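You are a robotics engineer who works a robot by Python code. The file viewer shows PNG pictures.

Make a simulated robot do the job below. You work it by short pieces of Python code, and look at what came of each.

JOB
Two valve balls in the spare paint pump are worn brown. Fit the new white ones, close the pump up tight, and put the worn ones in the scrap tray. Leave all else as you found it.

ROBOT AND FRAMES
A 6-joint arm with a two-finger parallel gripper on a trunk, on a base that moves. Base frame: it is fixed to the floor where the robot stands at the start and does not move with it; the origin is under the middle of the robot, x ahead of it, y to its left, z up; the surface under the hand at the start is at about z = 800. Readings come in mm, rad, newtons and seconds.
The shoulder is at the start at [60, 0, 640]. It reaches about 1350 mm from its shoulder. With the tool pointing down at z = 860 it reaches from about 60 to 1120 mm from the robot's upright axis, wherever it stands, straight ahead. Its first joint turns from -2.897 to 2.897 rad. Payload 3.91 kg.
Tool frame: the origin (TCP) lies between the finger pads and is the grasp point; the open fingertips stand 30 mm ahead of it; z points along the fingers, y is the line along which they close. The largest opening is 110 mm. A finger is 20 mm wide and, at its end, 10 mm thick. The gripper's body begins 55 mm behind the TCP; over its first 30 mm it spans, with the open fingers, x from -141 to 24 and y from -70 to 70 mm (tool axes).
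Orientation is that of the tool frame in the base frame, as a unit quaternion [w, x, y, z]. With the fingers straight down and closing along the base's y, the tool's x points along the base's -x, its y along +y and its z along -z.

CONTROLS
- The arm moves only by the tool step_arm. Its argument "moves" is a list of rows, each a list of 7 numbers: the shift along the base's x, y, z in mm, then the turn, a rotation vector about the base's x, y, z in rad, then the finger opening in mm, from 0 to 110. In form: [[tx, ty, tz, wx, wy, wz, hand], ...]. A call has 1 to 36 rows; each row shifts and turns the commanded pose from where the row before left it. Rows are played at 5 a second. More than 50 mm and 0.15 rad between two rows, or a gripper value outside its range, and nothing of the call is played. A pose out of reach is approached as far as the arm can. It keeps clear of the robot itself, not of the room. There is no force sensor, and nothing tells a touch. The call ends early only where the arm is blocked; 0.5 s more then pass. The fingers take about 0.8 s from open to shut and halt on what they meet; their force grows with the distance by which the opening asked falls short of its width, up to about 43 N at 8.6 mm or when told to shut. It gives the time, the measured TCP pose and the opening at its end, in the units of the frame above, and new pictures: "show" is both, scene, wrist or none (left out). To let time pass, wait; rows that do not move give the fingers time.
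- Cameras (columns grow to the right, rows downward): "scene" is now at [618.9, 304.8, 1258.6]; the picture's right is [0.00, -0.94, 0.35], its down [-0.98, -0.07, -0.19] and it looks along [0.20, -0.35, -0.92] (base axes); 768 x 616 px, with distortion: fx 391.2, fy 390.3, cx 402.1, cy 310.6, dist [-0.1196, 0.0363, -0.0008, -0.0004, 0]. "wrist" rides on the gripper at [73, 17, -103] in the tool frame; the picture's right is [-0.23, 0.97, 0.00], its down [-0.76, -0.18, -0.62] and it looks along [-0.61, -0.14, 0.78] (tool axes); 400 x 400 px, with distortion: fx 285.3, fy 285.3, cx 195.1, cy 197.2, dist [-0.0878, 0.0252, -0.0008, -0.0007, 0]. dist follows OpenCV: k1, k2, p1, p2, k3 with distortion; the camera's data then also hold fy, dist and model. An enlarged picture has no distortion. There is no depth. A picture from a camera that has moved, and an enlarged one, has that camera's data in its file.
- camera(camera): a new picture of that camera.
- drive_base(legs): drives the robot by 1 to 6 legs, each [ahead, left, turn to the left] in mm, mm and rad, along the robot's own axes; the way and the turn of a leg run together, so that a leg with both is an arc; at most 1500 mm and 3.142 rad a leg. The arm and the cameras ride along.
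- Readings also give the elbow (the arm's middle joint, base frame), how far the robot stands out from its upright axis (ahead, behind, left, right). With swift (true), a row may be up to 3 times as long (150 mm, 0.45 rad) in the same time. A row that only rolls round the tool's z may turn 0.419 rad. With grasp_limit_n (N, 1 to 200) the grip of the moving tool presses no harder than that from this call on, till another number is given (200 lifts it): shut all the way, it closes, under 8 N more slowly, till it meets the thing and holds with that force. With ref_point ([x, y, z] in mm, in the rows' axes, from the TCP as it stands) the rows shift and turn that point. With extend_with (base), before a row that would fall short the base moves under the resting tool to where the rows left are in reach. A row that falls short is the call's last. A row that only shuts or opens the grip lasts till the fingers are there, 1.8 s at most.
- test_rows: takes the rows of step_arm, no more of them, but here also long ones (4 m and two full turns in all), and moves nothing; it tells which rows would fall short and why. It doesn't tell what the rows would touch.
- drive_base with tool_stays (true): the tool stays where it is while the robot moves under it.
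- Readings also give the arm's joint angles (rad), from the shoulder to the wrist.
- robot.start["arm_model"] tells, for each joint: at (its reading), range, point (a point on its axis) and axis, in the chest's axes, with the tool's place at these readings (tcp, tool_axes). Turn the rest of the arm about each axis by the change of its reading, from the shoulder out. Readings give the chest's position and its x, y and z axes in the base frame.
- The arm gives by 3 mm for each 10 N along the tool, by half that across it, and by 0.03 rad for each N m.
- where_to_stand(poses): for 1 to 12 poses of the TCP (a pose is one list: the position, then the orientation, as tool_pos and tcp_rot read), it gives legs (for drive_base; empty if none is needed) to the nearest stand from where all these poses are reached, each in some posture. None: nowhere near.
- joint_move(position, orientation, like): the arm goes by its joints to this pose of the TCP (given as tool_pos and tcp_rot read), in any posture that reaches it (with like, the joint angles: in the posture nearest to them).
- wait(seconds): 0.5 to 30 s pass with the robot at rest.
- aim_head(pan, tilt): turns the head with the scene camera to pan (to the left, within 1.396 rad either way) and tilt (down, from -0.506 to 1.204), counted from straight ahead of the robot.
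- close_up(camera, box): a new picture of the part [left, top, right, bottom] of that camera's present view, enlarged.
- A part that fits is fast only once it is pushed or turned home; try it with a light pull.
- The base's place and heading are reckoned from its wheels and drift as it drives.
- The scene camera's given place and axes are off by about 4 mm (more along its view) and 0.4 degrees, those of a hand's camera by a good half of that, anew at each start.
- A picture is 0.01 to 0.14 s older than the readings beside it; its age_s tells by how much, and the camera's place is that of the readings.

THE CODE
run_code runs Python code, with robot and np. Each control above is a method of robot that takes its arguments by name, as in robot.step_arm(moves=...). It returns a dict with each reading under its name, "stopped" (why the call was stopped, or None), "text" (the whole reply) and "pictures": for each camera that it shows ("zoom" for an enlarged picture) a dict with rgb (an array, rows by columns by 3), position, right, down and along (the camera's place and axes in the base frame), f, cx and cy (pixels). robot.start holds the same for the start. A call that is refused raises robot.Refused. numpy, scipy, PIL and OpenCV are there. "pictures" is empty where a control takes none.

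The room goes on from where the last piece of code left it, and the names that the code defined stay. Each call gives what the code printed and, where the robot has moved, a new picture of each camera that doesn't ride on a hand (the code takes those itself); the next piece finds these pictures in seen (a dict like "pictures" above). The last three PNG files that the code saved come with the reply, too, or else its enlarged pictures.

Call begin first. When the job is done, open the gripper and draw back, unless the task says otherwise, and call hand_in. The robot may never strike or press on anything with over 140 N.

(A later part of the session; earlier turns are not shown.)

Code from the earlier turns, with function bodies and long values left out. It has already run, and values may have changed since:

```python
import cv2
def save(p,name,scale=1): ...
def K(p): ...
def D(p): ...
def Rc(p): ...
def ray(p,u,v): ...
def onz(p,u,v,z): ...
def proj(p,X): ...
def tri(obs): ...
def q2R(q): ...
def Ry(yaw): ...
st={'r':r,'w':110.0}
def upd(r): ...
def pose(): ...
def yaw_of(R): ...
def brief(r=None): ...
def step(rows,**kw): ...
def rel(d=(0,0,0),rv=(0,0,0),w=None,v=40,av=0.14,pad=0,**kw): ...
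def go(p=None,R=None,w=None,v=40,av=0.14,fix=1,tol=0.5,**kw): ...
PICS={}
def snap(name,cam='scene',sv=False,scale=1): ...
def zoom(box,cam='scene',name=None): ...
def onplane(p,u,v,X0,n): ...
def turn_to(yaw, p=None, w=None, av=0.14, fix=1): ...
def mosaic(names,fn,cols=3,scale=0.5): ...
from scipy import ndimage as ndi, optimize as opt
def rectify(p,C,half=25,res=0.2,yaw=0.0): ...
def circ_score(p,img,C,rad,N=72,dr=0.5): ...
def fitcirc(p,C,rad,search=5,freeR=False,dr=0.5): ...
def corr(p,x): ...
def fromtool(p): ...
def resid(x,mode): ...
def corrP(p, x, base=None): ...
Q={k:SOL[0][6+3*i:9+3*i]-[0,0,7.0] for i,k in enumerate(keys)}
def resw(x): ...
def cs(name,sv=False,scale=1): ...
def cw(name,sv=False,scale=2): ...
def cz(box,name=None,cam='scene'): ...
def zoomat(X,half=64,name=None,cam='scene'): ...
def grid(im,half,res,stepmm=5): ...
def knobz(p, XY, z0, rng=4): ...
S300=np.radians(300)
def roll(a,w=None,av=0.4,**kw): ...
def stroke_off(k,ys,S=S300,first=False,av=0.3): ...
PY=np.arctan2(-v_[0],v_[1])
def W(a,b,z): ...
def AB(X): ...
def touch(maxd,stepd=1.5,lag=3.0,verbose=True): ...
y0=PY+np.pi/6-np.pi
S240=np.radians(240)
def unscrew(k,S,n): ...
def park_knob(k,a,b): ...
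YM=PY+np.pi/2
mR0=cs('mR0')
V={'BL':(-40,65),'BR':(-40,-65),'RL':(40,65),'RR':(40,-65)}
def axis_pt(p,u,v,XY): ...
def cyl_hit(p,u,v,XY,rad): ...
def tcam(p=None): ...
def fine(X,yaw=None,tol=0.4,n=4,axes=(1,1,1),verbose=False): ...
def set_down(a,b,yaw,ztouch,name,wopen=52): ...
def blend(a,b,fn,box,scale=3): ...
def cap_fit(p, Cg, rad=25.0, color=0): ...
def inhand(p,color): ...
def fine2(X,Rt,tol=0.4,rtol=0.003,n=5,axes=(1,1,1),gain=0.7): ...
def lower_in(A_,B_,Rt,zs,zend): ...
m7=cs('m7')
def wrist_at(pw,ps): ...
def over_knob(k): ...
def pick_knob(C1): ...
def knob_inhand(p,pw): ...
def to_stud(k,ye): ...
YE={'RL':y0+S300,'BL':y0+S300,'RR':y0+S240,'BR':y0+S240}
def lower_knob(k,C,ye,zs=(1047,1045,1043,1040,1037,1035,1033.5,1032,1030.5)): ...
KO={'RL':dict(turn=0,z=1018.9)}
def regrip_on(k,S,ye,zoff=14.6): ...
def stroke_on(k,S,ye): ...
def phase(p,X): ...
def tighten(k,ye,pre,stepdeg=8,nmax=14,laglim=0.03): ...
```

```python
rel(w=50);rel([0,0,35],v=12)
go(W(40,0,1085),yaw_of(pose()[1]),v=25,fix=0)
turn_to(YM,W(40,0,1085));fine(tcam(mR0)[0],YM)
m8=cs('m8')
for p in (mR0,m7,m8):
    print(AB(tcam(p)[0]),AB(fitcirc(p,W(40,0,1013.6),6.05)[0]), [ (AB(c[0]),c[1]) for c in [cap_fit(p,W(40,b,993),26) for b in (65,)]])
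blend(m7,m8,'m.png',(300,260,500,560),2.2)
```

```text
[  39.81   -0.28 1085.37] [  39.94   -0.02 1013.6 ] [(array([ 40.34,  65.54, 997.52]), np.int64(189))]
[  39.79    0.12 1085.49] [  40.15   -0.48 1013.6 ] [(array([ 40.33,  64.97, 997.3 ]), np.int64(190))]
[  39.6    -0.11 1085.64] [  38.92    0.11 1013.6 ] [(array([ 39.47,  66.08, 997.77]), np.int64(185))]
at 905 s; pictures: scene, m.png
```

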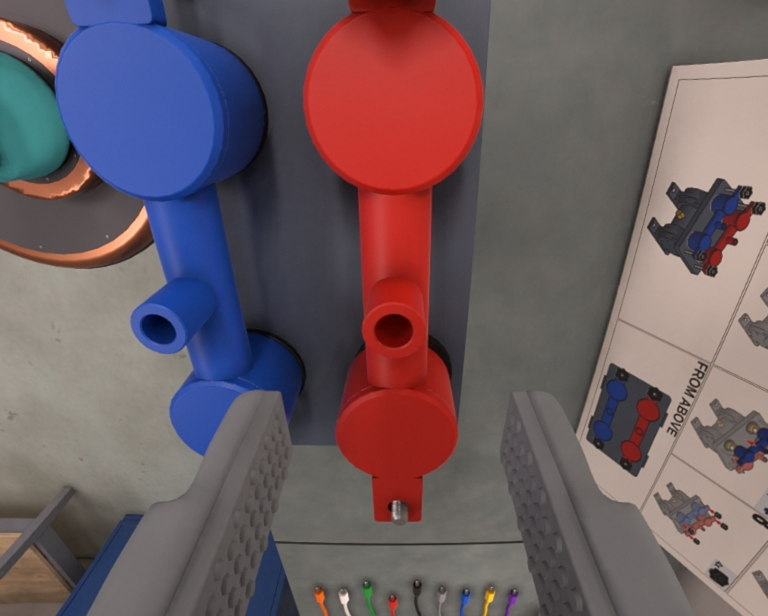

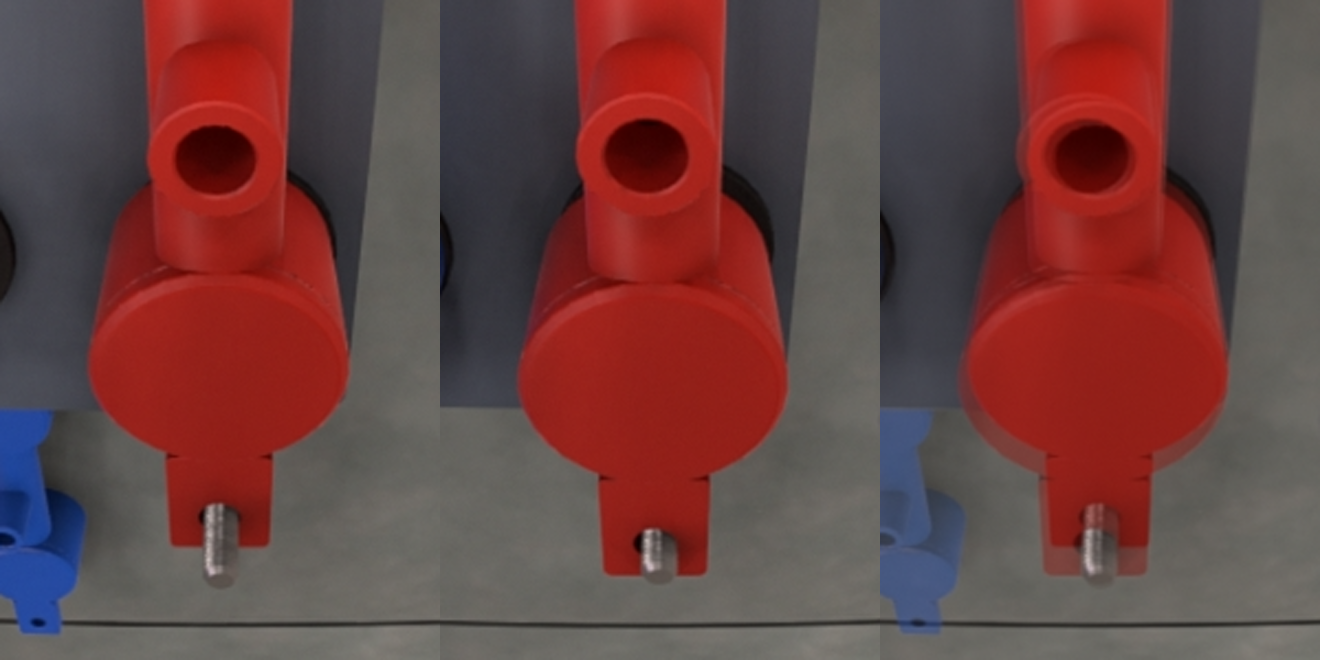

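```python
k='RL'
go([*Q[k][:2],1075],YM,v=25,fix=0)
ys=y0-np.radians(3)+np.radians(60)
turn_to(ys,[*Q[k][:2],1060],w=52,fix=0)
go([*Q[k][:2],1029],ys,v=12,fix=0);fine([*Q[k][:2],1028.8],ys,tol=0.6,n=3)
g=cs('g');X,sc=knobz(g,Q[k],1013.8);print(X,phase(g,X))
rel(w=0);brief()
roll(S240+np.radians(3),av=0.12);KO[k]['turn']-=243
g=cs('g');X,sc=knobz(g,Q[k],1014.5);print(X,phase(g,X),KO[k]);KO[k]['z']=X[2]
rel(w=50);rel([0,0,35],v=12)
go(W(40,0,1085),yaw_of(pose()[1]),v=25,fix=0)
turn_to(YM,W(40,0,1085));fine(tcam(mR0)[0],YM)
m9=cs('m9')
for p in (mR0,m9):
    print(AB(tcam(p)[0]),AB(fitcirc(p,W(40,0,1013.6),6.05)[0]), [ (AB(c[0]),c[1]) for c in [cap_fit(p,W(40,b,993),26) for b in (65,)]])
blend(mR0,m9,'m.png',(300,260,500,560),2.2)
```

```text
[ 649.77  147.12 1013.6 ] -4
t 915.4 pos [648.3, 146.9, 1028.5] yaw -1.441 z-axis [-0.0, 0.003, -1.0] w 34.6 q [-0.244, 0.014, 0.0, 1.632, 0.002, 1.491, 1.684] stopped None
[ 650.47  147.14 1014.11] -1 {'turn': np.float64(1379.0), 'z': np.float64(1013.7953924139186)}
[  39.81   -0.28 1085.37] [  39.94   -0.02 1013.6 ] [(array([ 40.34,  65.54, 997.52]), np.int64(189))]
[  39.51   -0.35 1085.01] [  39.54   -0.92 1013.6 ] [(array([ 40.09,  64.45, 997.38]), np.int64(185))]
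at 929 s; pictures: scene, m.png
```

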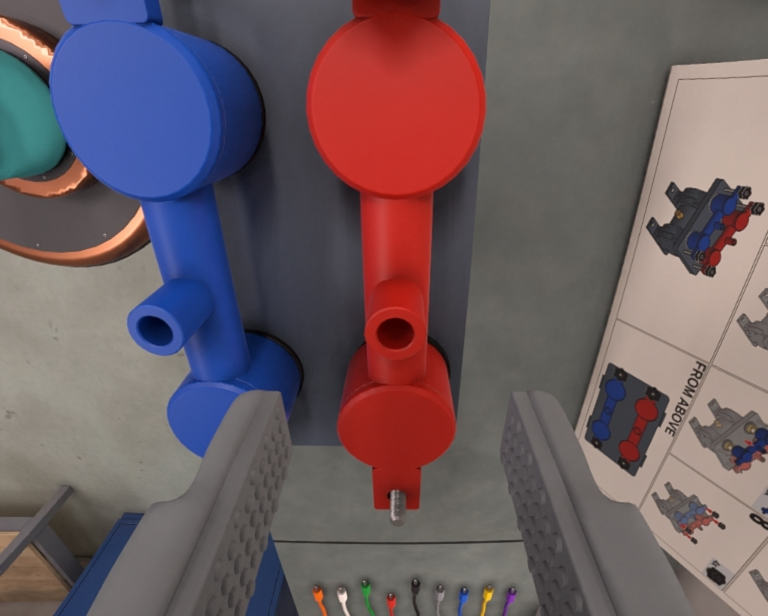

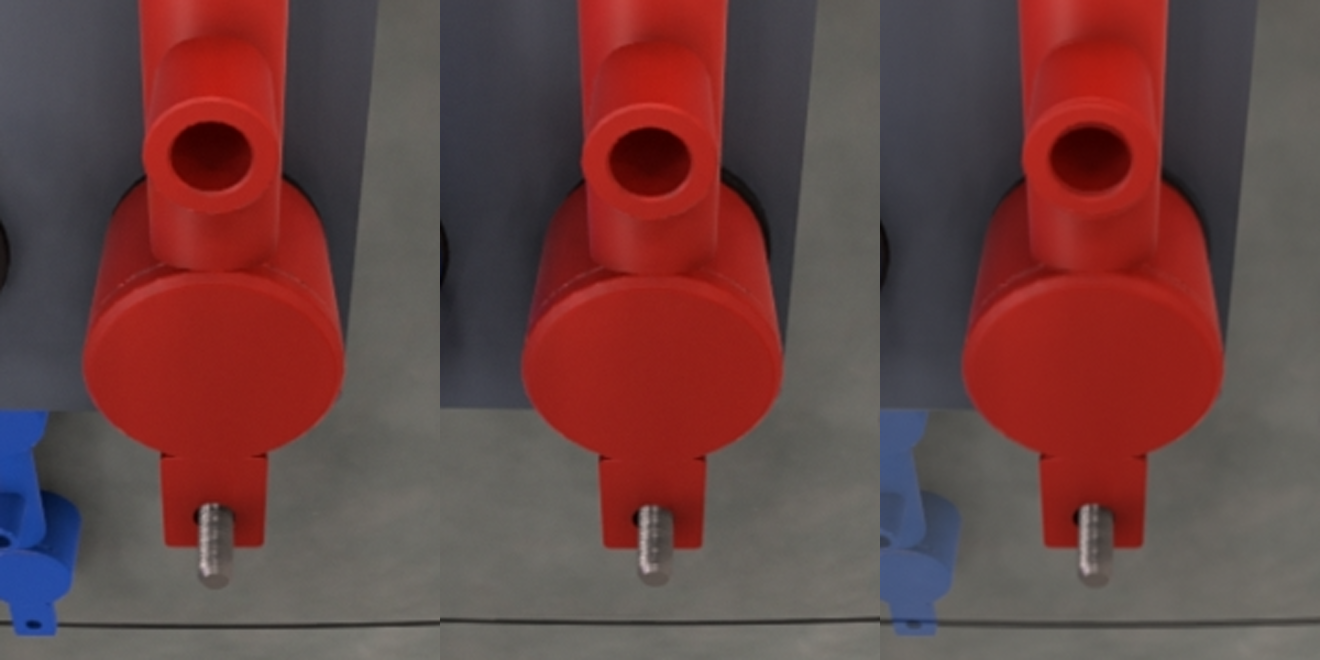

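```python
turn_to(PY,W(-20,200,1090),fix=0)
C1,sc=over_knob('RR')
if sc>6 and pick_knob(C1): Cst=to_stud('RR',YE['RR'])
```

```text
RR [-90.62 431.52 817.4 ] 9.682841300964355 [-89.58 432.11 817.4 ] 3.2078428268432617 [-89.97 431.84 818.25] [0.36, 0.36]
before grip [-89.96 431.04 832.84] [-89.85 430.84 817.8 ] 11.498218536376953
t 942.3 pos [464.2, 439.7, 832.5] yaw 0.178 z-axis [-0.0, 0.002, -1.0] w 34.7 q [-0.827, 0.054, 0.0, 1.951, 0.003, 1.133, 0.648] stopped None
in hand (array([-0.03, -0.  , 14.05]), array([ 2.04, -0.65, 15.51]), [0.7, 0.7], np.float64(5.896594524383545), np.float64(3.983081817626953))
stud [ 0.09  0.09 -3.94] 6.4121928215026855 tool [ 0.12 -0.39 53.7 ]
at 955 s; pictures: scene, rk.png, swRR.png, sz.png
```

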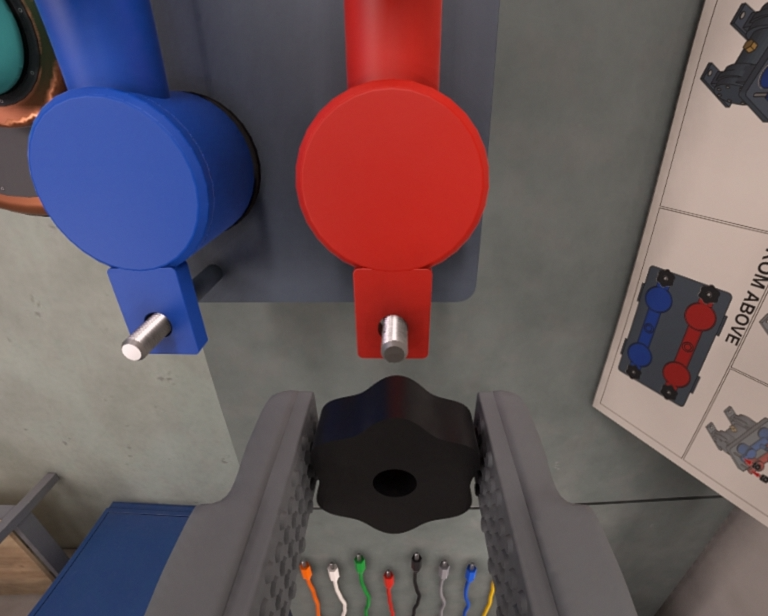

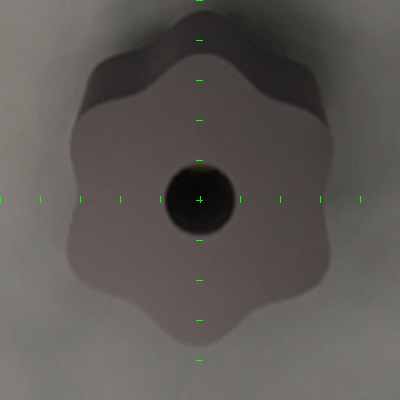

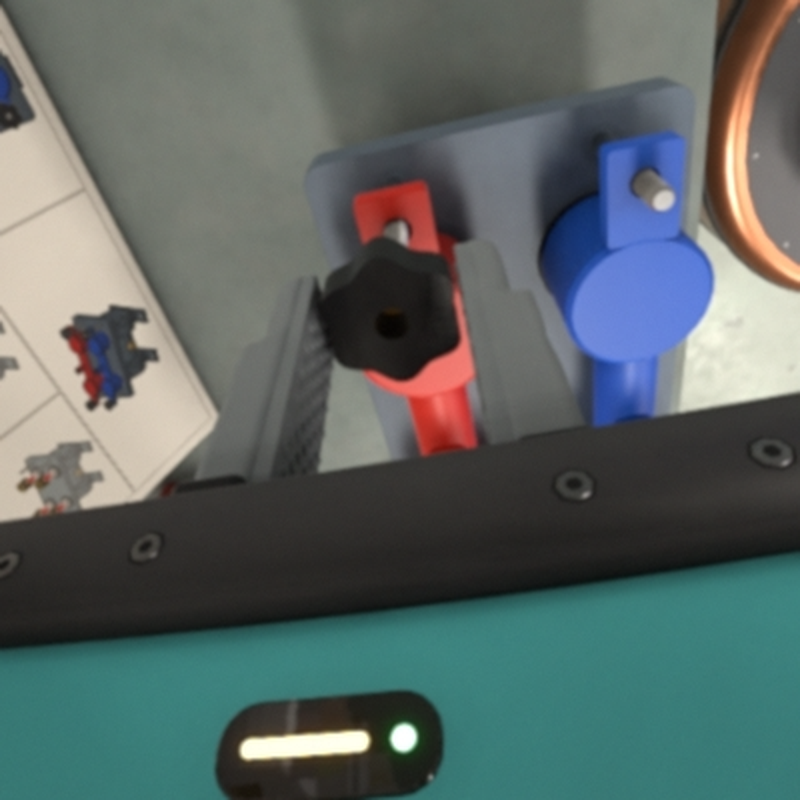

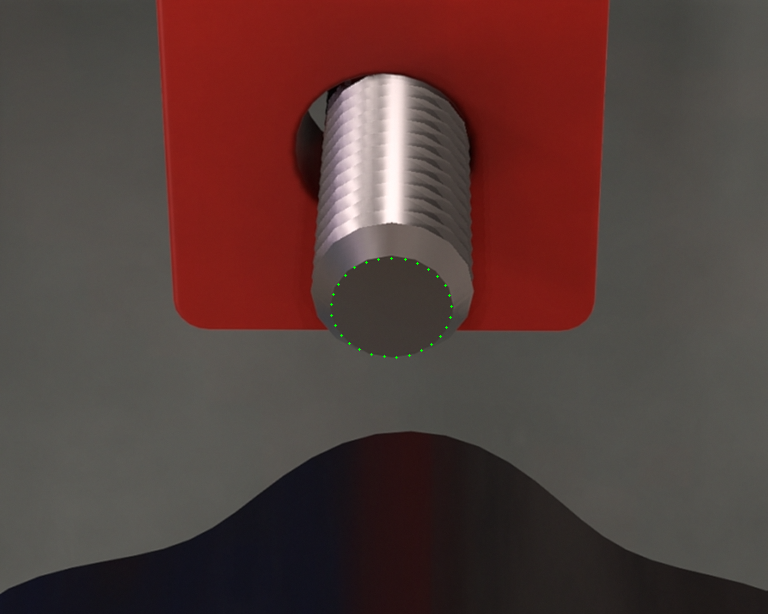

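```python
def start_knob(k,Cst,S):
    Cs=(Cst+Q[k])/2
    lower_knob(k,Cs,YE[k],zs=(1047,1045,1043,1040,1037,1035,1033.5,1032,1031,1030,1029))
    g=cs('g');X,sc=knobz(g,Q[k],1019.3);print(X,sc,tcam(g)[0])
    if tcam(g)[0][2]>1036: print('not down');return False
    KO[k]=dict(turn=0,z=X[2])
    r=roll(-S,av=0.2);brief();KO[k]['turn']+=np.degrees(S)
    g=cs('g');X1,sc=knobz(g,Q[k],1018);za=tcam(g)[0][2];print(X1,sc,tcam(g)[0])
    rel([0,0,5.5]);g=cs('g');X2,sc=knobz(g,Q[k],1018.5);zb=tcam(g)[0][2];print(X2,sc,tcam(g)[0])
    rel([0,0,-4]);KO[k]['z']=X1[2]
    return zb-za<0.7
k='RR'
if start_knob(k,Cst,S240):
    for S in (S240,S240,S240,S240,np.radians(180)):
        if not stroke_on(k,S,YE[k]):break
```

```text
[ 0.72  0.14 35.14] [-0.0008, -0.0008, 0.0022]
cmd 1047 at [  39.6  -110.55 1047.07] [-0.0005, -0.0012, 0.0022]
cmd 1045 at [  40.52 -109.8  1044.84] [-0.0002, -0.0002, 0.0022]
cmd 1043 at [  40.03 -109.6  1042.1 ] [0.0002, 0.0004, 0.0023]
cmd 1040 at [  40.18 -109.6  1039.85] [0.0008, 0.0019, 0.0023]
cmd 1037 at [  39.91 -109.77 1036.6 ] [0.0004, 0.0, 0.0022]
cmd 1035 at [  39.57 -109.23 1033.85] [-0.0006, 0.001, 0.0024]
cmd 1033.5 at [  39.57 -109.29 1033.87] [0.0005, 0.001, 0.0024]
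cmd 1032 at [  39.57 -109.28 1033.84] [0.0009, 0.001, 0.0025]
cmd 1031 at [  39.56 -109.27 1033.84] [0.0009, 0.001, 0.0025]
lag
[ 690.49  -69.31 1018.89] 5.098801136016846 [ 689.6   -68.54 1033.84]
t 967.8 pos [689.1, -69.3, 1032.9] yaw -2.433 z-axis [0.005, 0.004, -1.0] w 34.7 q [0.112, 0.058, 0.0, 1.578, 0.003, 1.499, 2.323] stopped None
[ 690.1   -69.19 1018.48] 6.619295120239258 [ 689.35  -68.94 1032.95]
[ 690.12  -69.21 1018.56] 6.599785804748535 [ 689.37  -68.96 1033.04]
RR turn 480 w 34.7 34.7 knob [ 690.1   -69.2  1017.65] yaw lag -0.004 None
RR turn 720 w 34.7 34.7 knob [ 690.09  -69.18 1016.78] yaw lag -0.001 None
RR turn 960 w 34.6 34.6 knob [ 690.1   -69.19 1016.01] yaw lag -0.004 None
RR turn 1200 w 34.7 34.7 knob [ 690.05  -69.12 1015.21] yaw lag -0.000 None
RR turn 1380 w 34.6 34.6 knob [ 690.22  -69.36 1014.46] yaw lag -0.000 None
at 1010 s; pictures: scene
```

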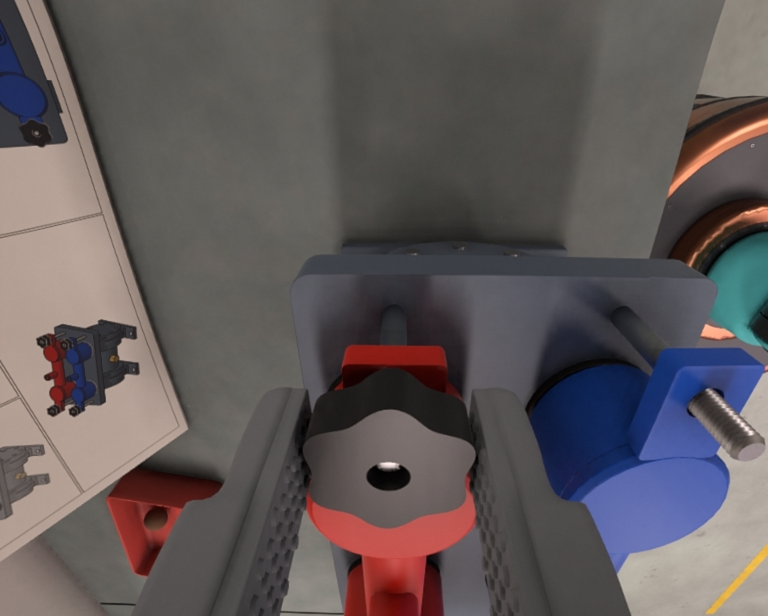

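```python
roll(-np.radians(60),av=0.15);KO['RR']['turn']+=60;brief()
g=cs('g');X,sc=knobz(g,Q['RR'],1014.2);print(X,phase(g,X))
KO['RR']['z']=1014.1
def goto_knob(k,yaw,ph=0):
    rel(w=52);p0=pose()[0]
    if p0[2]<1065: rel([0,0,1070-p0[2]],v=12)
    turn_to(yaw,[*Q[k][:2],1070],fix=0)
    go([*Q[k][:2],1029],yaw,v=12,fix=0)
YT=y0+np.radians(180)
goto_knob('RL',YT)
g=cs('g');X,sc=knobz(g,Q['RL'],1014.2);print(X,phase(g,X))
KO['RL']['z']=1014.1
lag=tighten('RL',YT,40,stepdeg=4,nmax=25,laglim=0.025)
```

```text
t 1011.4 pos [689.8, -69.0, 1029.0] yaw -2.437 z-axis [0.003, 0.003, -1.0] w 34.6 q [0.11, 0.056, 0.0, 1.585, 0.003, 1.494, 2.327] stopped None
[ 690.06  -69.13 1014.4 ] -2
[ 650.11  147.67 1014.46] -1
RL 1423 lag 0.006 w 34.8 z 1014.42 phase 15 tool 16.3 [ 649.85  147.47 1028.81] None
RL 1427 lag 0.008 w 34.8 z 1014.43 phase 11 tool 12.4 [ 649.87  147.47 1028.82] None
RL 1431 lag 0.010 w 34.8 z 1014.42 phase 7 tool 8.5 [ 649.86  147.4  1028.82] None
RL 1435 lag 0.008 w 34.8 z 1014.45 phase 3 tool 4.4 [ 649.79  147.42 1028.82] None
RL 1439 lag 0.011 w 34.8 z 1014.42 phase -1 tool 0.6 [ 649.85  147.35 1028.82] None
RL 1443 lag 0.011 w 34.8 z 1014.40 phase -5 tool -3.4 [ 649.84  147.36 1028.82] None
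RL 1447 lag 0.011 w 34.8 z 1014.48 phase -9 tool -7.4 [ 649.82  147.39 1028.84] None
RL 1451 lag 0.009 w 34.8 z 1014.33 phase -13 tool -11.5 [ 649.82  147.34 1028.75] None
RL 1455 lag 0.012 w 34.8 z 1014.37 phase -16 tool -15.4 [ 649.74  147.28 1028.76] None
RL 1459 lag 0.008 w 34.8 z 1014.37 phase -21 tool -19.6 [ 649.75  147.3  1028.76] None
RL 1463 lag 0.012 w 34.8 z 1014.35 phase -25 tool -23.4 [ 649.79  147.22 1028.76] None
RL 1467 lag 0.012 w 34.8 z 1014.34 phase -29 tool -27.4 [ 649.7   147.26 1028.76] None
RL 1471 lag 0.012 w 34.8 z 1014.30 phase 27 tool 28.6 [ 649.75  147.23 1028.78] None
RL 1475 lag 0.006 w 34.8 z 1014.27 phase 23 tool 24.3 [ 649.69  147.21 1028.77] None
RL 1479 lag 0.011 w 34.8 z 1014.13 phase 19 tool 20.6 [ 649.65  147.13 1028.68] None
RL 1483 lag 0.009 w 34.8 z 1014.12 phase 15 tool 16.4 [ 649.65  147.13 1028.67] None
RL 1487 lag 0.013 w 34.8 z 1014.11 phase 11 tool 12.7 [ 649.58  147.15 1028.67] None
RL 1491 lag 0.008 w 34.8 z 1014.11 phase 7 tool 8.4 [ 649.53  147.15 1028.67] None
RL 1495 lag 0.013 w 34.8 z 1014.09 phase 3 tool 4.7 [ 649.53  147.12 1028.68] None
RL 1499 lag 0.010 w 34.8 z 1014.09 phase -1 tool 0.5 [ 649.46  147.18 1028.67] None
RL 1503 lag 0.015 w 34.8 z 1014.03 phase -4 tool -3.2 [ 649.47  147.09 1028.66] None
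RL 1507 lag 0.011 w 34.8 z 1014.00 phase -9 tool -7.4 [ 649.46  147.12 1028.67] None
RL 1511 lag 0.013 w 34.8 z 1014.03 phase -13 tool -11.3 [ 649.45  147.08 1028.69] None
RL 1515 lag 0.007 w 34.8 z 1013.99 phase -17 tool -15.6 [ 649.41  147.17 1028.65] None
RL 1519 lag 0.016 w 34.8 z 1013.95 phase -21 tool -19.1 [ 649.39  147.2  1028.65] None
at 1039 s; pictures: scene
```

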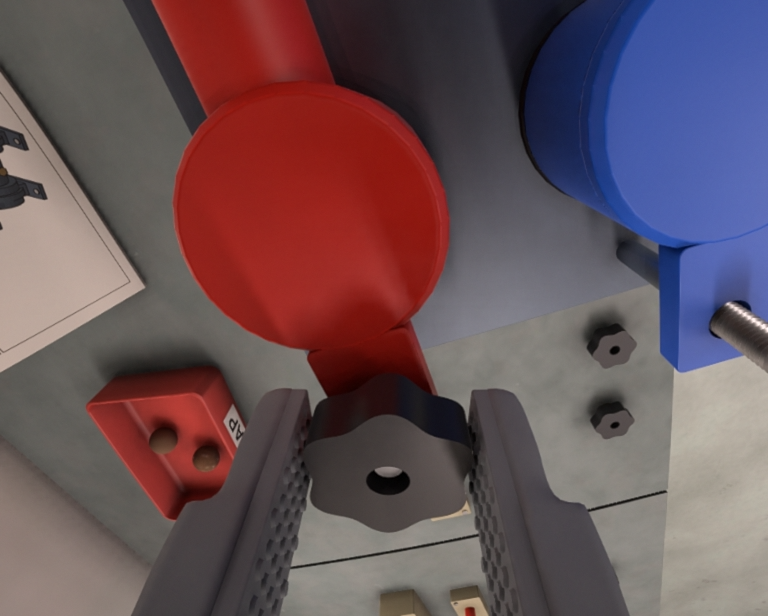

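```python
YT2=y0+np.radians(240)
goto_knob('RR',YT2)
g=cs('g');X,sc=knobz(g,Q['RR'],1014.2);print(X,phase(g,X))
lag=tighten('RR',YT2,0,stepdeg=5,nmax=24,laglim=0.025)
```

```text
[ 690.57  -69.31 1013.5 ] -3
RR 1445 lag 0.003 w 34.7 z 1014.09 phase -7 tool -4.7 [ 689.61  -68.81 1028.47] None
RR 1450 lag 0.005 w 34.7 z 1013.96 phase -12 tool -9.6 [ 689.66  -68.8  1028.37] None
RR 1455 lag 0.006 w 34.7 z 1014.01 phase -17 tool -14.5 [ 689.63  -68.83 1028.37] None
RR 1460 lag 0.002 w 34.7 z 1014.00 phase -22 tool -19.8 [ 689.66  -68.83 1028.37] None
RR 1465 lag 0.006 w 34.7 z 1014.01 phase -27 tool -24.6 [ 689.67  -68.83 1028.37] None
RR 1470 lag 0.004 w 34.7 z 1013.99 phase 28 tool -29.7 [ 689.67  -68.79 1028.37] None
RR 1475 lag 0.003 w 34.7 z 1014.07 phase 23 tool 25.3 [ 689.68  -68.78 1028.39] None
RR 1480 lag 0.009 w 34.7 z 1013.91 phase 18 tool 20.6 [ 689.61  -68.78 1028.38] None
RR 1485 lag 0.009 w 34.7 z 1013.89 phase 13 tool 15.6 [ 689.57  -68.86 1028.3 ] None
RR 1490 lag 0.009 w 34.7 z 1013.83 phase 8 tool 10.7 [ 689.57  -68.79 1028.3 ] None
RR 1495 lag 0.009 w 34.7 z 1013.84 phase 3 tool 5.6 [ 689.6   -68.8  1028.31] None
RR 1500 lag 0.011 w 34.7 z 1013.83 phase -2 tool 0.8 [ 689.61  -68.8  1028.33] None
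RR 1505 lag 0.005 w 34.7 z 1013.85 phase -7 tool -4.6 [ 689.63  -68.83 1028.34] None
RR 1510 lag 0.008 w 34.7 z 1013.83 phase -12 tool -9.4 [ 689.58  -68.79 1028.27] None
RR 1515 lag 0.012 w 34.7 z 1013.86 phase -17 tool -14.2 [ 689.55  -68.84 1028.26] None
RR 1520 lag 0.008 w 34.7 z 1013.86 phase -22 tool -19.5 [ 689.64  -68.76 1028.32] None
RR 1525 lag 0.011 w 34.7 z 1013.87 phase -27 tool -24.2 [ 689.63  -68.74 1028.3 ] None
RR 1530 lag 0.008 w 34.7 z 1013.91 phase 28 tool -29.4 [ 689.67  -68.79 1028.25] None
RR 1535 lag 0.007 w 34.7 z 1013.94 phase 23 tool 25.5 [ 689.56  -68.75 1028.26] None
RR 1540 lag 0.006 w 34.7 z 1013.88 phase 18 tool 20.5 [ 689.64  -68.74 1028.27] None
RR 1545 lag 0.013 w 34.7 z 1013.94 phase 13 tool 15.9 [ 689.56  -68.77 1028.26] None
RR 1550 lag 0.013 w 34.7 z 1013.91 phase 8 tool 10.9 [ 689.58  -68.74 1028.19] None
RR 1555 lag 0.013 w 34.7 z 1013.98 phase 4 tool 5.9 [ 689.57  -68.71 1028.21] None
RR 1560 lag 0.015 w 34.7 z 1013.86 phase -1 tool 1.0 [ 689.8   -68.77 1028.25] None
at 1067 s; pictures: scene
```

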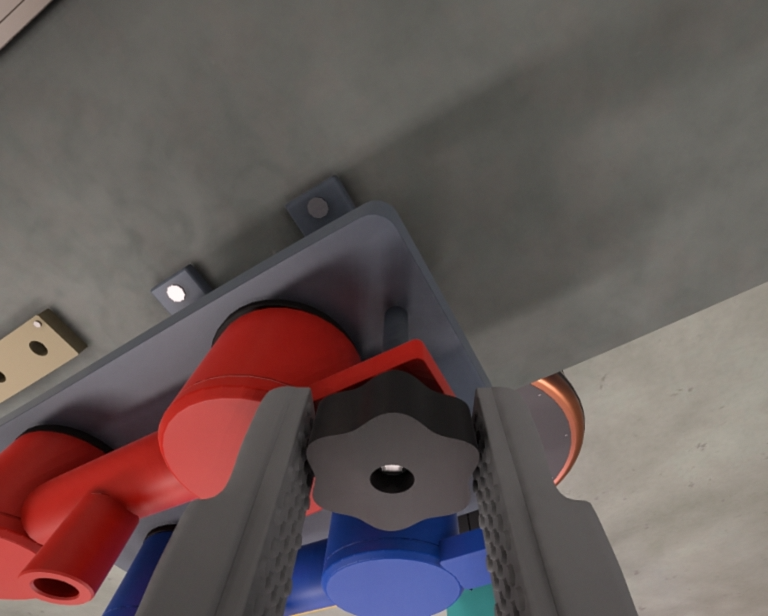

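```python
def tighten2(k,nmax=12,stepdeg=10,laglim=0.025,ybase=None):
    ybase=y0+np.radians(240) if ybase is None else ybase
    ph=KO[k].get('ph',0);yaw=ybase+np.radians(ph+2)
    goto_knob(k,yaw)
    g=cs('g');X,sc=knobz(g,Q[k],1014.0);ph=phase(g,X);print(k,'found',X,ph)
    yaw=ybase+np.radians(ph+2)
    fine([*Q[k][:2],1028.5],yaw,tol=0.6,n=3);rel(w=0)
    ko=KO[k];ya=yaw_of(tcam()[1]);w0_=st['r']['width'];c=0
    for i in range(nmax):
        r=roll(-np.radians(stepdeg));c+=stepdeg
        g=cs('g');X,sc=knobz(g,Q[k],1013.8);t,R=tcam(g)
        lag=(yaw_of(R)-(ya-np.radians(c))+np.pi)%(2*np.pi)-np.pi
        ph=phase(g,X)
        print(k,round(ko['turn']+c),'lag %.3f'%lag,'w',r['width'],'z %.2f'%X[2],'phase',ph,'tool %.1f'%((np.degrees(yaw_of(R)-y0)+30)%60-30),t,r['stopped'])
        if r['stopped'] or lag>laglim or r['width']-w0_>0.6: break
    ko['turn']+=c;ko['ph']=ph;return lag
KO['RL']['ph']=-21;KO['RR']['ph']=-1
lag=tighten2('RL',nmax=12)
```

```text
RL found [ 650.09  147.25 1013.66] -21
RL 1529 lag 0.018 w 34.6 z 1014.25 phase -29 tool -28.1 [ 649.5   147.83 1028.83] None
RL 1539 lag 0.018 w 34.6 z 1014.12 phase 20 tool 21.9 [ 649.59  147.82 1028.83] None
RL 1549 lag 0.016 w 34.6 z 1014.11 phase 10 tool 11.8 [ 649.68  147.8  1028.86] None
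RL 1559 lag 0.017 w 34.6 z 1014.15 phase 2 tool 1.9 [ 649.68  147.73 1028.8 ] None
RL 1569 lag 0.005 w 34.0 z 1014.24 phase 1 tool -8.8 [ 650.48  148.2  1028.7 ] None
RL 1579 lag 0.027 w 34.2 z 1014.26 phase 1 tool -17.6 [ 651.1   148.32 1028.59] None
at 1081 s; pictures: scene
```

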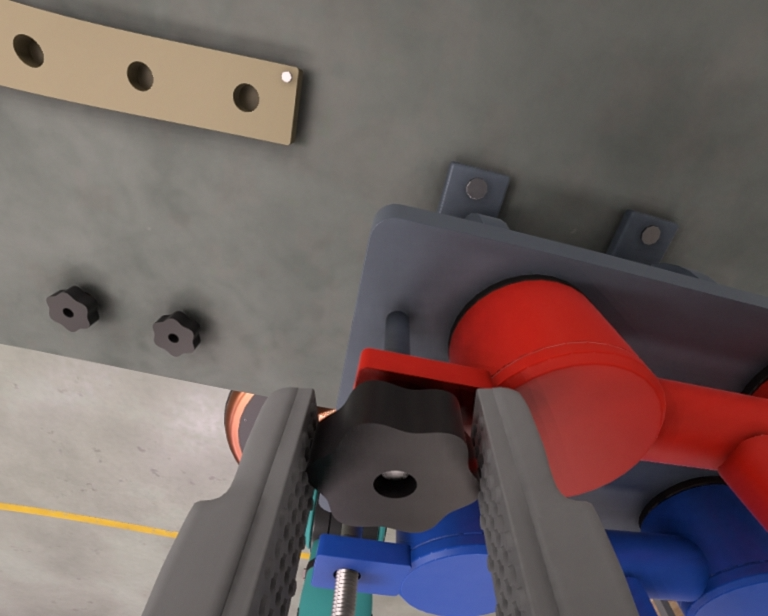

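```python
def tighten2(k,nmax=12,stepdeg=6,laglim=0.035,ybase=None):
    ybase=y0+np.radians(240) if ybase is None else ybase
    ph=KO[k].get('ph',0)
    if ph>0 and k[1]=='R': ybase-=np.radians(60)
    yaw=ybase+np.radians(ph+2)
    goto_knob(k,yaw)
    g=cs('g');X,sc=knobz(g,Q[k],1014.0);ph=phase(g,X);print(k,'found',X,ph)
    yaw+=np.radians((ph-KO[k].get('ph',0)+30)%60-30)
    fine([*Q[k][:2],1028.5],yaw,tol=0.6,n=3);rel(w=0)
    g=cs('g');X,sc=knobz(g,Q[k],1013.8);php=phase(g,X)
    ko=KO[k];ya=yaw_of(tcam(g)[1]);w0_=st['r']['width'];c=0;kt=0
    for i in range(nmax):
        r=roll(-np.radians(stepdeg));c+=stepdeg
        g=cs('g');X,sc=knobz(g,Q[k],1013.8);t,R=tcam(g)
        lag=(yaw_of(R)-(ya-np.radians(c))+np.pi)%(2*np.pi)-np.pi
        ph=phase(g,X);kt+=(php-ph+30)%60-30;php=ph
        print(k,round(ko['turn']+kt),'lag %.3f'%lag,'w',r['width'],'z %.2f'%X[2],'phase',ph,'slip',c-kt,t,r['stopped'])
        if r['stopped'] or lag>laglim or c-kt>=9: break
    ko['turn']+=kt;ko['ph']=ph;rel(w=52);return lag,c-kt
KO['RL']['turn']=1560
print(tighten2('RR',nmax=20))
```

```text
RR found [ 689.99  -69.39 1013.62] -1
RR 1564 lag 0.023 w 34.8 z 1013.88 phase -5 slip 2 [ 689.76  -69.57 1028.15] None
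RR 1566 lag 0.020 w 34.8 z 1013.91 phase -7 slip 6 [ 689.68  -70.57 1028.18] None
RR 1566 lag 0.012 w 34.5 z 1013.75 phase -7 slip 12 [ 689.5   -70.1  1028.06] None
(np.float64(0.011646688705112762), 12)
at 1091 s; pictures: scene
```

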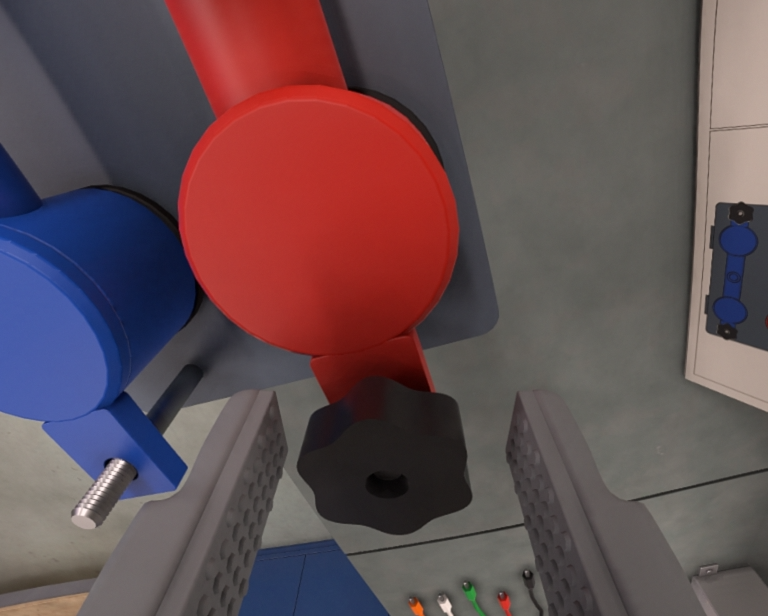

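```python
rel([0,0,55],v=12)
turn_to(PY,W(-60,200,1090),fix=0)
C1,sc=over_knob('BL')
if sc>6 and pick_knob(C1): Cst=to_stud('BL',YE['BL'])
```

```text
BL [-89.96 259.97 817.4 ] 8.87858772277832 [-88.75 260.7  817.4 ] 3.4250500202178955 [-89.23 260.38 818.4 ] [0.43, 0.43]
before grip [-90.27 260.67 833.56] [-90.38 260.13 817.8 ] 10.937679290771484
t 1104.3 pos [493.7, 272.6, 833.0] yaw 0.180 z-axis [-0.006, -0.001, -1.0] w 34.7 q [-0.559, -0.082, 0.0, 2.098, 0.002, 1.129, 0.379] stopped None
in hand (array([-0.94,  0.38, 14.09]), array([ 0.94, -0.01, 15.49]), [0.47, 0.47], np.float64(6.9269819259643555), np.float64(5.542452335357666))
stud [ 0.38 -0.46 -3.84] 7.12371301651001 tool [ 0.61 -0.08 53.29]
at 1115 s; pictures: scene, rk.png, swBL.png, sz.png
```

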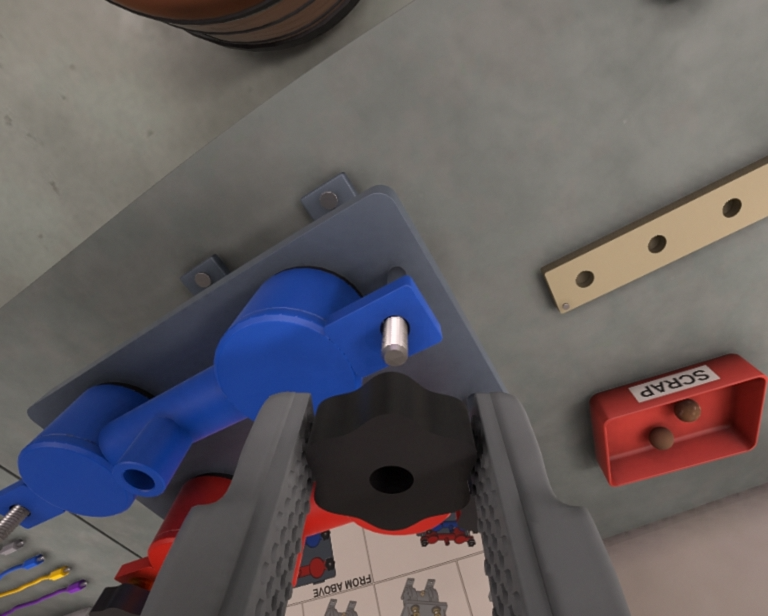

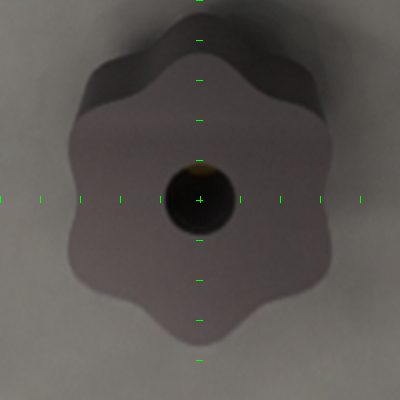

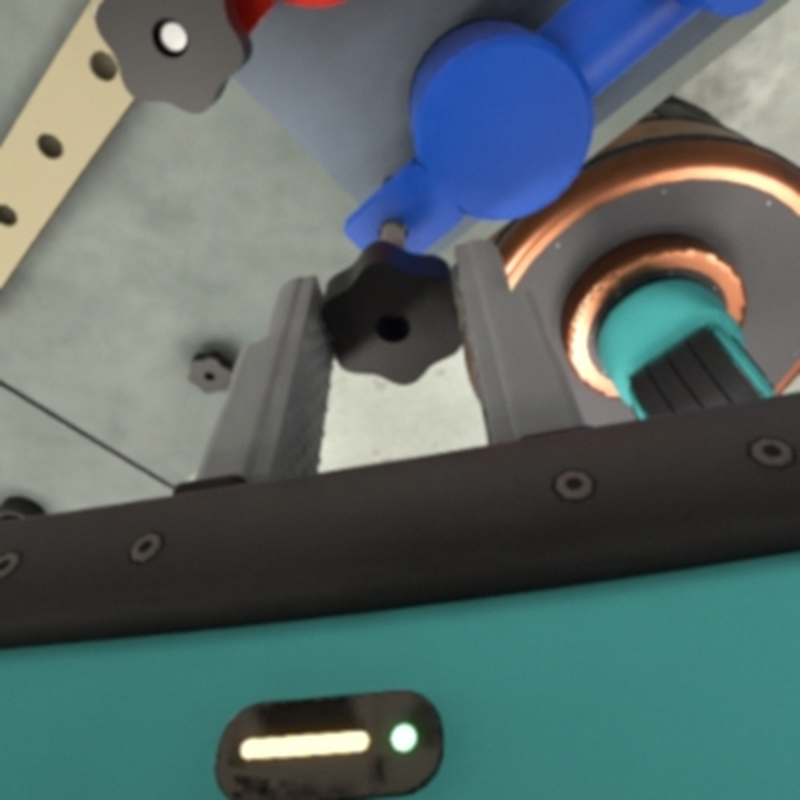

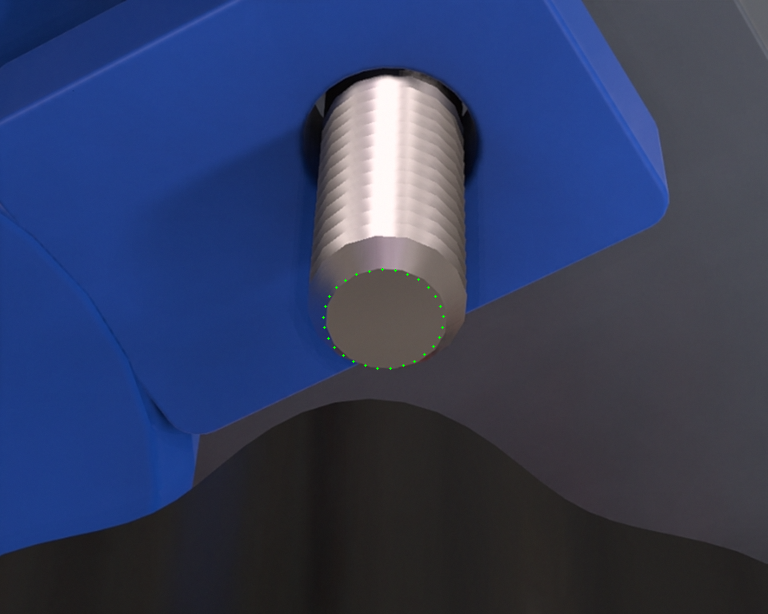

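```python
k='BL'
if start_knob(k,Q[k]+[1.5,-0.9,0],S300):
    for S in (S300,S300,S300,np.radians(240)):
        if not stroke_on(k,S,YE[k]):break
```

```text
[ 1.05 -0.31 35.95] [0.0025, -0.002, -0.0021]
cmd 1047 at [ -39.3   110.05 1046.64] [0.0022, -0.001, 0.0068]
cmd 1045 at [ -39.54  109.98 1043.72] [0.0021, -0.0008, 0.0066]
cmd 1043 at [ -39.99  109.65 1042.24] [0.0022, -0.0009, 0.0066]
cmd 1040 at [ -39.8   109.27 1039.75] [0.0035, 0.0001, 0.0068]
cmd 1037 at [ -39.72  109.5  1036.04] [0.0021, -0.0011, 0.0066]
cmd 1035 at [ -40.    109.76 1034.03] [0.0044, -0.0001, 0.0069]
cmd 1033.5 at [ -40.03  109.75 1033.98] [0.0043, 0.0007, 0.0069]
cmd 1032 at [ -40.02  109.85 1033.98] [0.0039, 0.001, 0.0069]
cmd 1031 at [ -39.94  109.83 1033.97] [0.0039, 0.0012, 0.0069]
lag
[ 571.53  132.77 1019.15] 6.767663955688477 [ 571.79  132.59 1033.97]
t 1128.1 pos [570.7, 133.4, 1033.0] yaw -2.427 z-axis [0.002, 0.001, -1.0] w 34.7 q [-0.253, -0.115, 0.0, 1.761, 0.002, 1.496, 2.681] stopped None
[ 571.62  132.86 1017.84] 7.142598628997803 [ 571.51  133.5  1032.81]
[ 571.63  132.84 1017.97] 7.170476913452148 [ 571.56  133.53 1032.91]
BL turn 600 w 34.6 34.6 knob [ 571.62  132.85 1016.89] yaw lag -0.003 None
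BL turn 900 w 34.8 34.8 knob [ 571.64  132.82 1015.84] yaw lag -0.003 None
BL turn 1200 w 34.5 34.5 knob [ 571.6   132.87 1014.77] yaw lag 0.005 None
BL turn 1440 w 34.6 34.6 knob [ 571.31  132.87 1013.84] yaw lag 0.000 None
at 1170 s; pictures: scene
```

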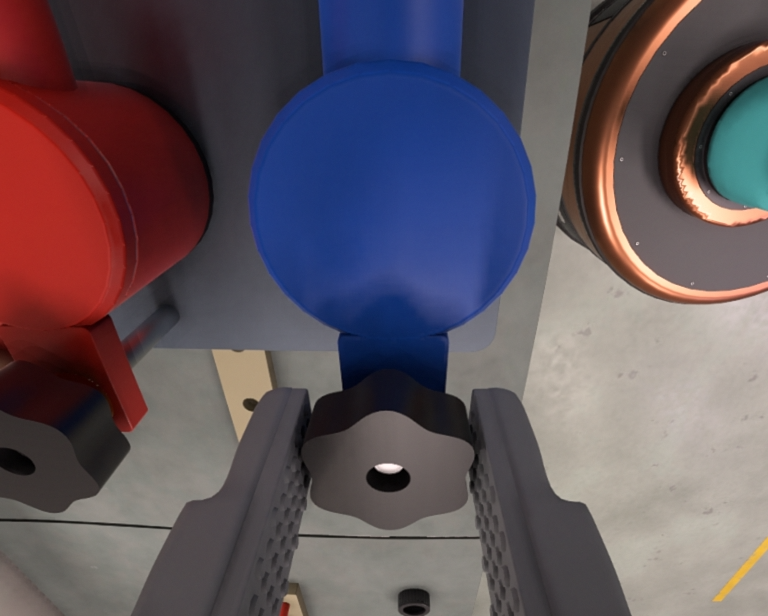

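```python
rel(w=52);rel([0,0,55],v=12)
turn_to(PY,W(-80,250,1090),fix=0)
C1,sc=over_knob('BR')
if sc>6 and pick_knob(C1): Cst=to_stud('BR',YE['BR'])
```

```text
BR [-86.28 344.29 817.4 ] 9.264240264892578 [-85.23 344.98 817.4 ] 3.152160406112671 [-85.63 344.69 818.28] [0.38, 0.38]
before grip [-86.95 344.21 833.54] [-86.78 344.13 817.8 ] 11.305431365966797
t 1184.5 pos [483.7, 354.7, 833.6] yaw 0.174 z-axis [0.007, -0.009, -1.0] w 34.4 q [-0.702, -0.019, 0.0, 2.032, -0.01, 1.126, 0.532] stopped None
in hand (array([-1.11,  0.06, 14.4 ]), array([ 0.45, -0.68, 15.5 ]), [0.77, 0.77], np.float64(5.93290376663208), np.float64(4.1772661209106445))
stud [ 0.22 -0.64 -4.1 ] 5.879398822784424 tool [ 0.46  0.23 53.81]
at 1195 s; pictures: scene, rk.png, swBR.png, sz.png
```

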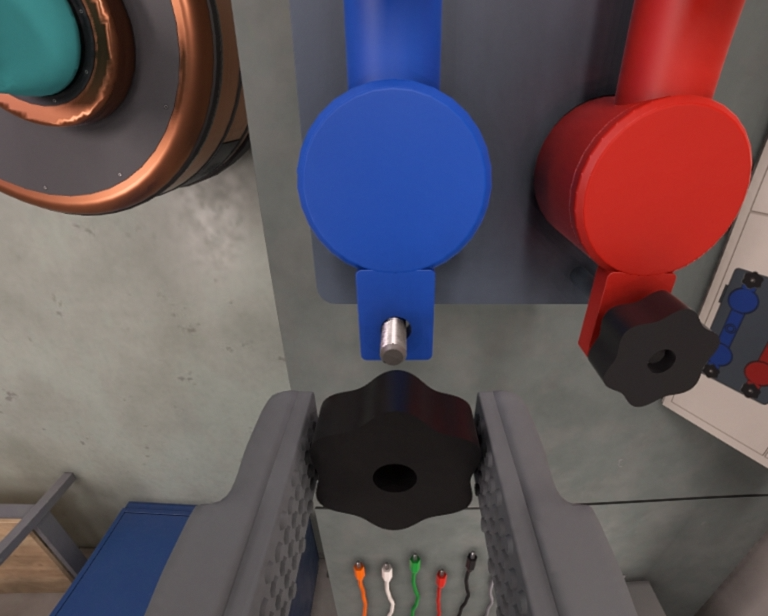

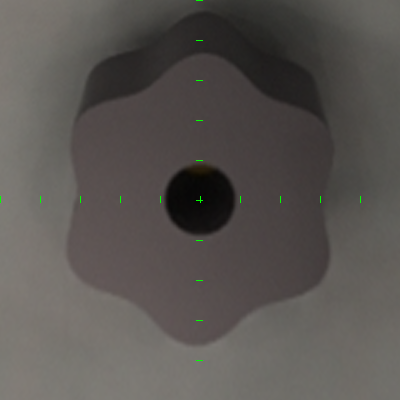

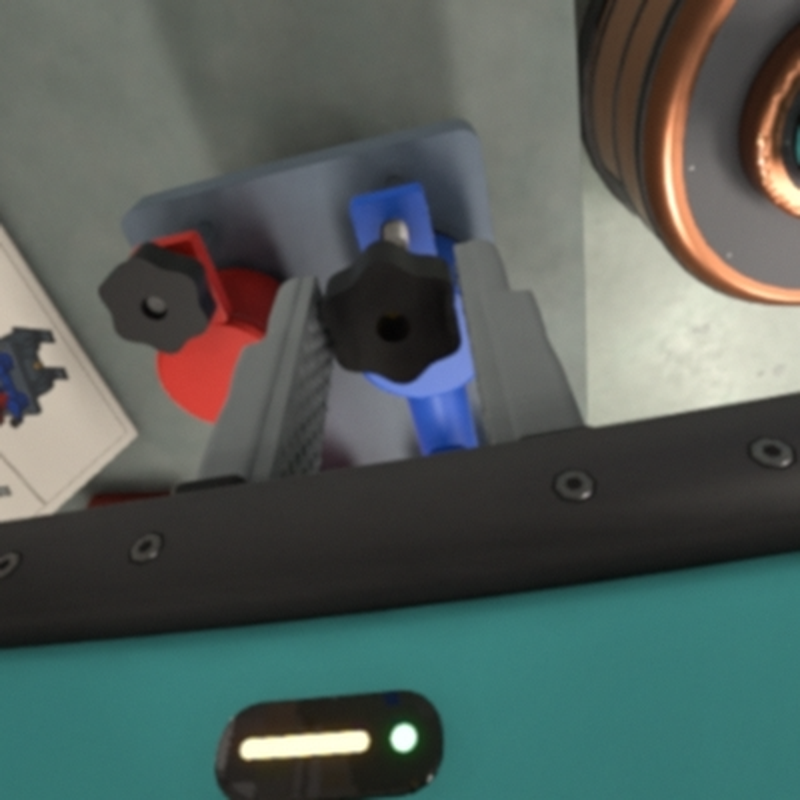

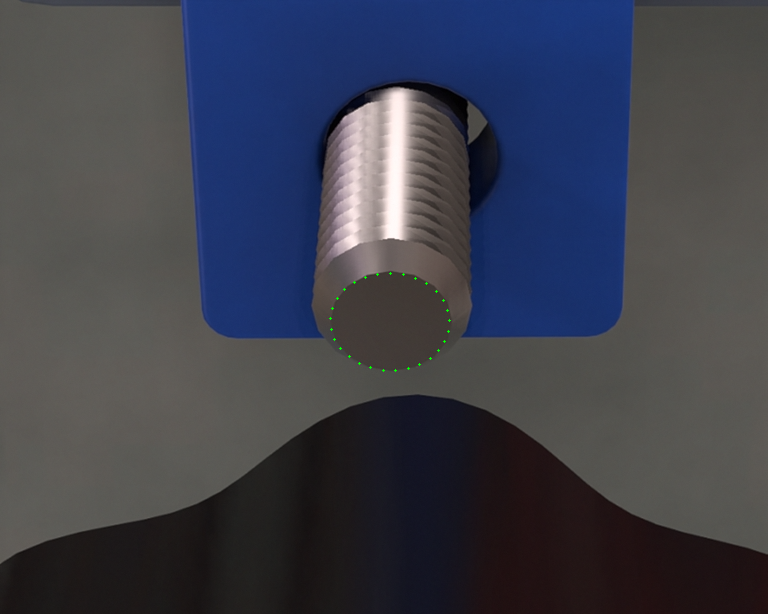

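```python
k='BR'
if start_knob(k,Q[k]+[0.4,-2.4,0],S240):
    for S in (S240,S240,S240,S240,S240,np.radians(60)):
        if not stroke_on(k,S,YE[k]):break
```

```text
[ 0.63 -0.73 35.1 ] [-0.0016, 0.001, 0.002]
cmd 1047 at [ -39.69 -111.58 1046.81] [-0.0016, 0.0013, 0.0021]
cmd 1045 at [ -40.86 -110.96 1045.72] [-0.0017, 0.0007, 0.0023]
cmd 1043 at [ -40.11 -111.18 1044.77] [-0.0009, 0.0016, 0.0024]
cmd 1040 at [ -40.19 -111.02 1040.52] [-0.0002, 0.0016, 0.0024]
cmd 1037 at [ -40.29 -111.01 1037.31] [-0.0001, 0.0015, 0.0022]
cmd 1035 at [ -40.   -110.77 1034.8 ] [-0.0003, 0.0033, 0.0024]
cmd 1033.5 at [ -40.43 -110.49 1034.14] [-0.0008, 0.0025, 0.0024]
cmd 1032 at [ -40.38 -110.49 1034.19] [-0.0001, 0.0036, 0.0025]
cmd 1031 at [ -40.38 -110.57 1034.15] [0.0004, 0.0036, 0.0026]
lag
[ 611.71  -83.57 1019.27] 5.95717191696167 [ 611.21  -84.26 1034.15]
t 1207.7 pos [611.9, -83.6, 1034.0] yaw -2.430 z-axis [0.006, 0.002, -1.0] w 34.4 q [0.152, -0.07, 0.0, 1.714, 0.003, 1.491, 2.278] stopped None
[ 611.52  -83.71 1018.42] 7.286397457122803 [ 611.49  -82.91 1033.28]
[ 611.54  -83.74 1018.41] 7.280019283294678 [ 611.62  -82.91 1033.25]
BR turn 480 w 35.1 35.1 knob [ 611.5   -83.69 1017.54] yaw lag -0.004 None
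BR turn 720 w 34.9 34.9 knob [ 611.48  -83.66 1016.75] yaw lag -0.004 None
BR turn 960 w 34.8 34.8 knob [ 611.5   -83.69 1015.99] yaw lag 0.006 None
BR turn 1200 w 34.8 34.8 knob [ 611.51  -83.7  1015.09] yaw lag 0.000 None
BR turn 1440 w 34.7 34.7 knob [ 611.43  -83.6  1014.33] yaw lag 0.002 None
BR turn 1500 w 34.6 34.6 knob [ 611.58  -83.78 1013.96] yaw lag 0.010 None
at 1261 s; pictures: scene
```

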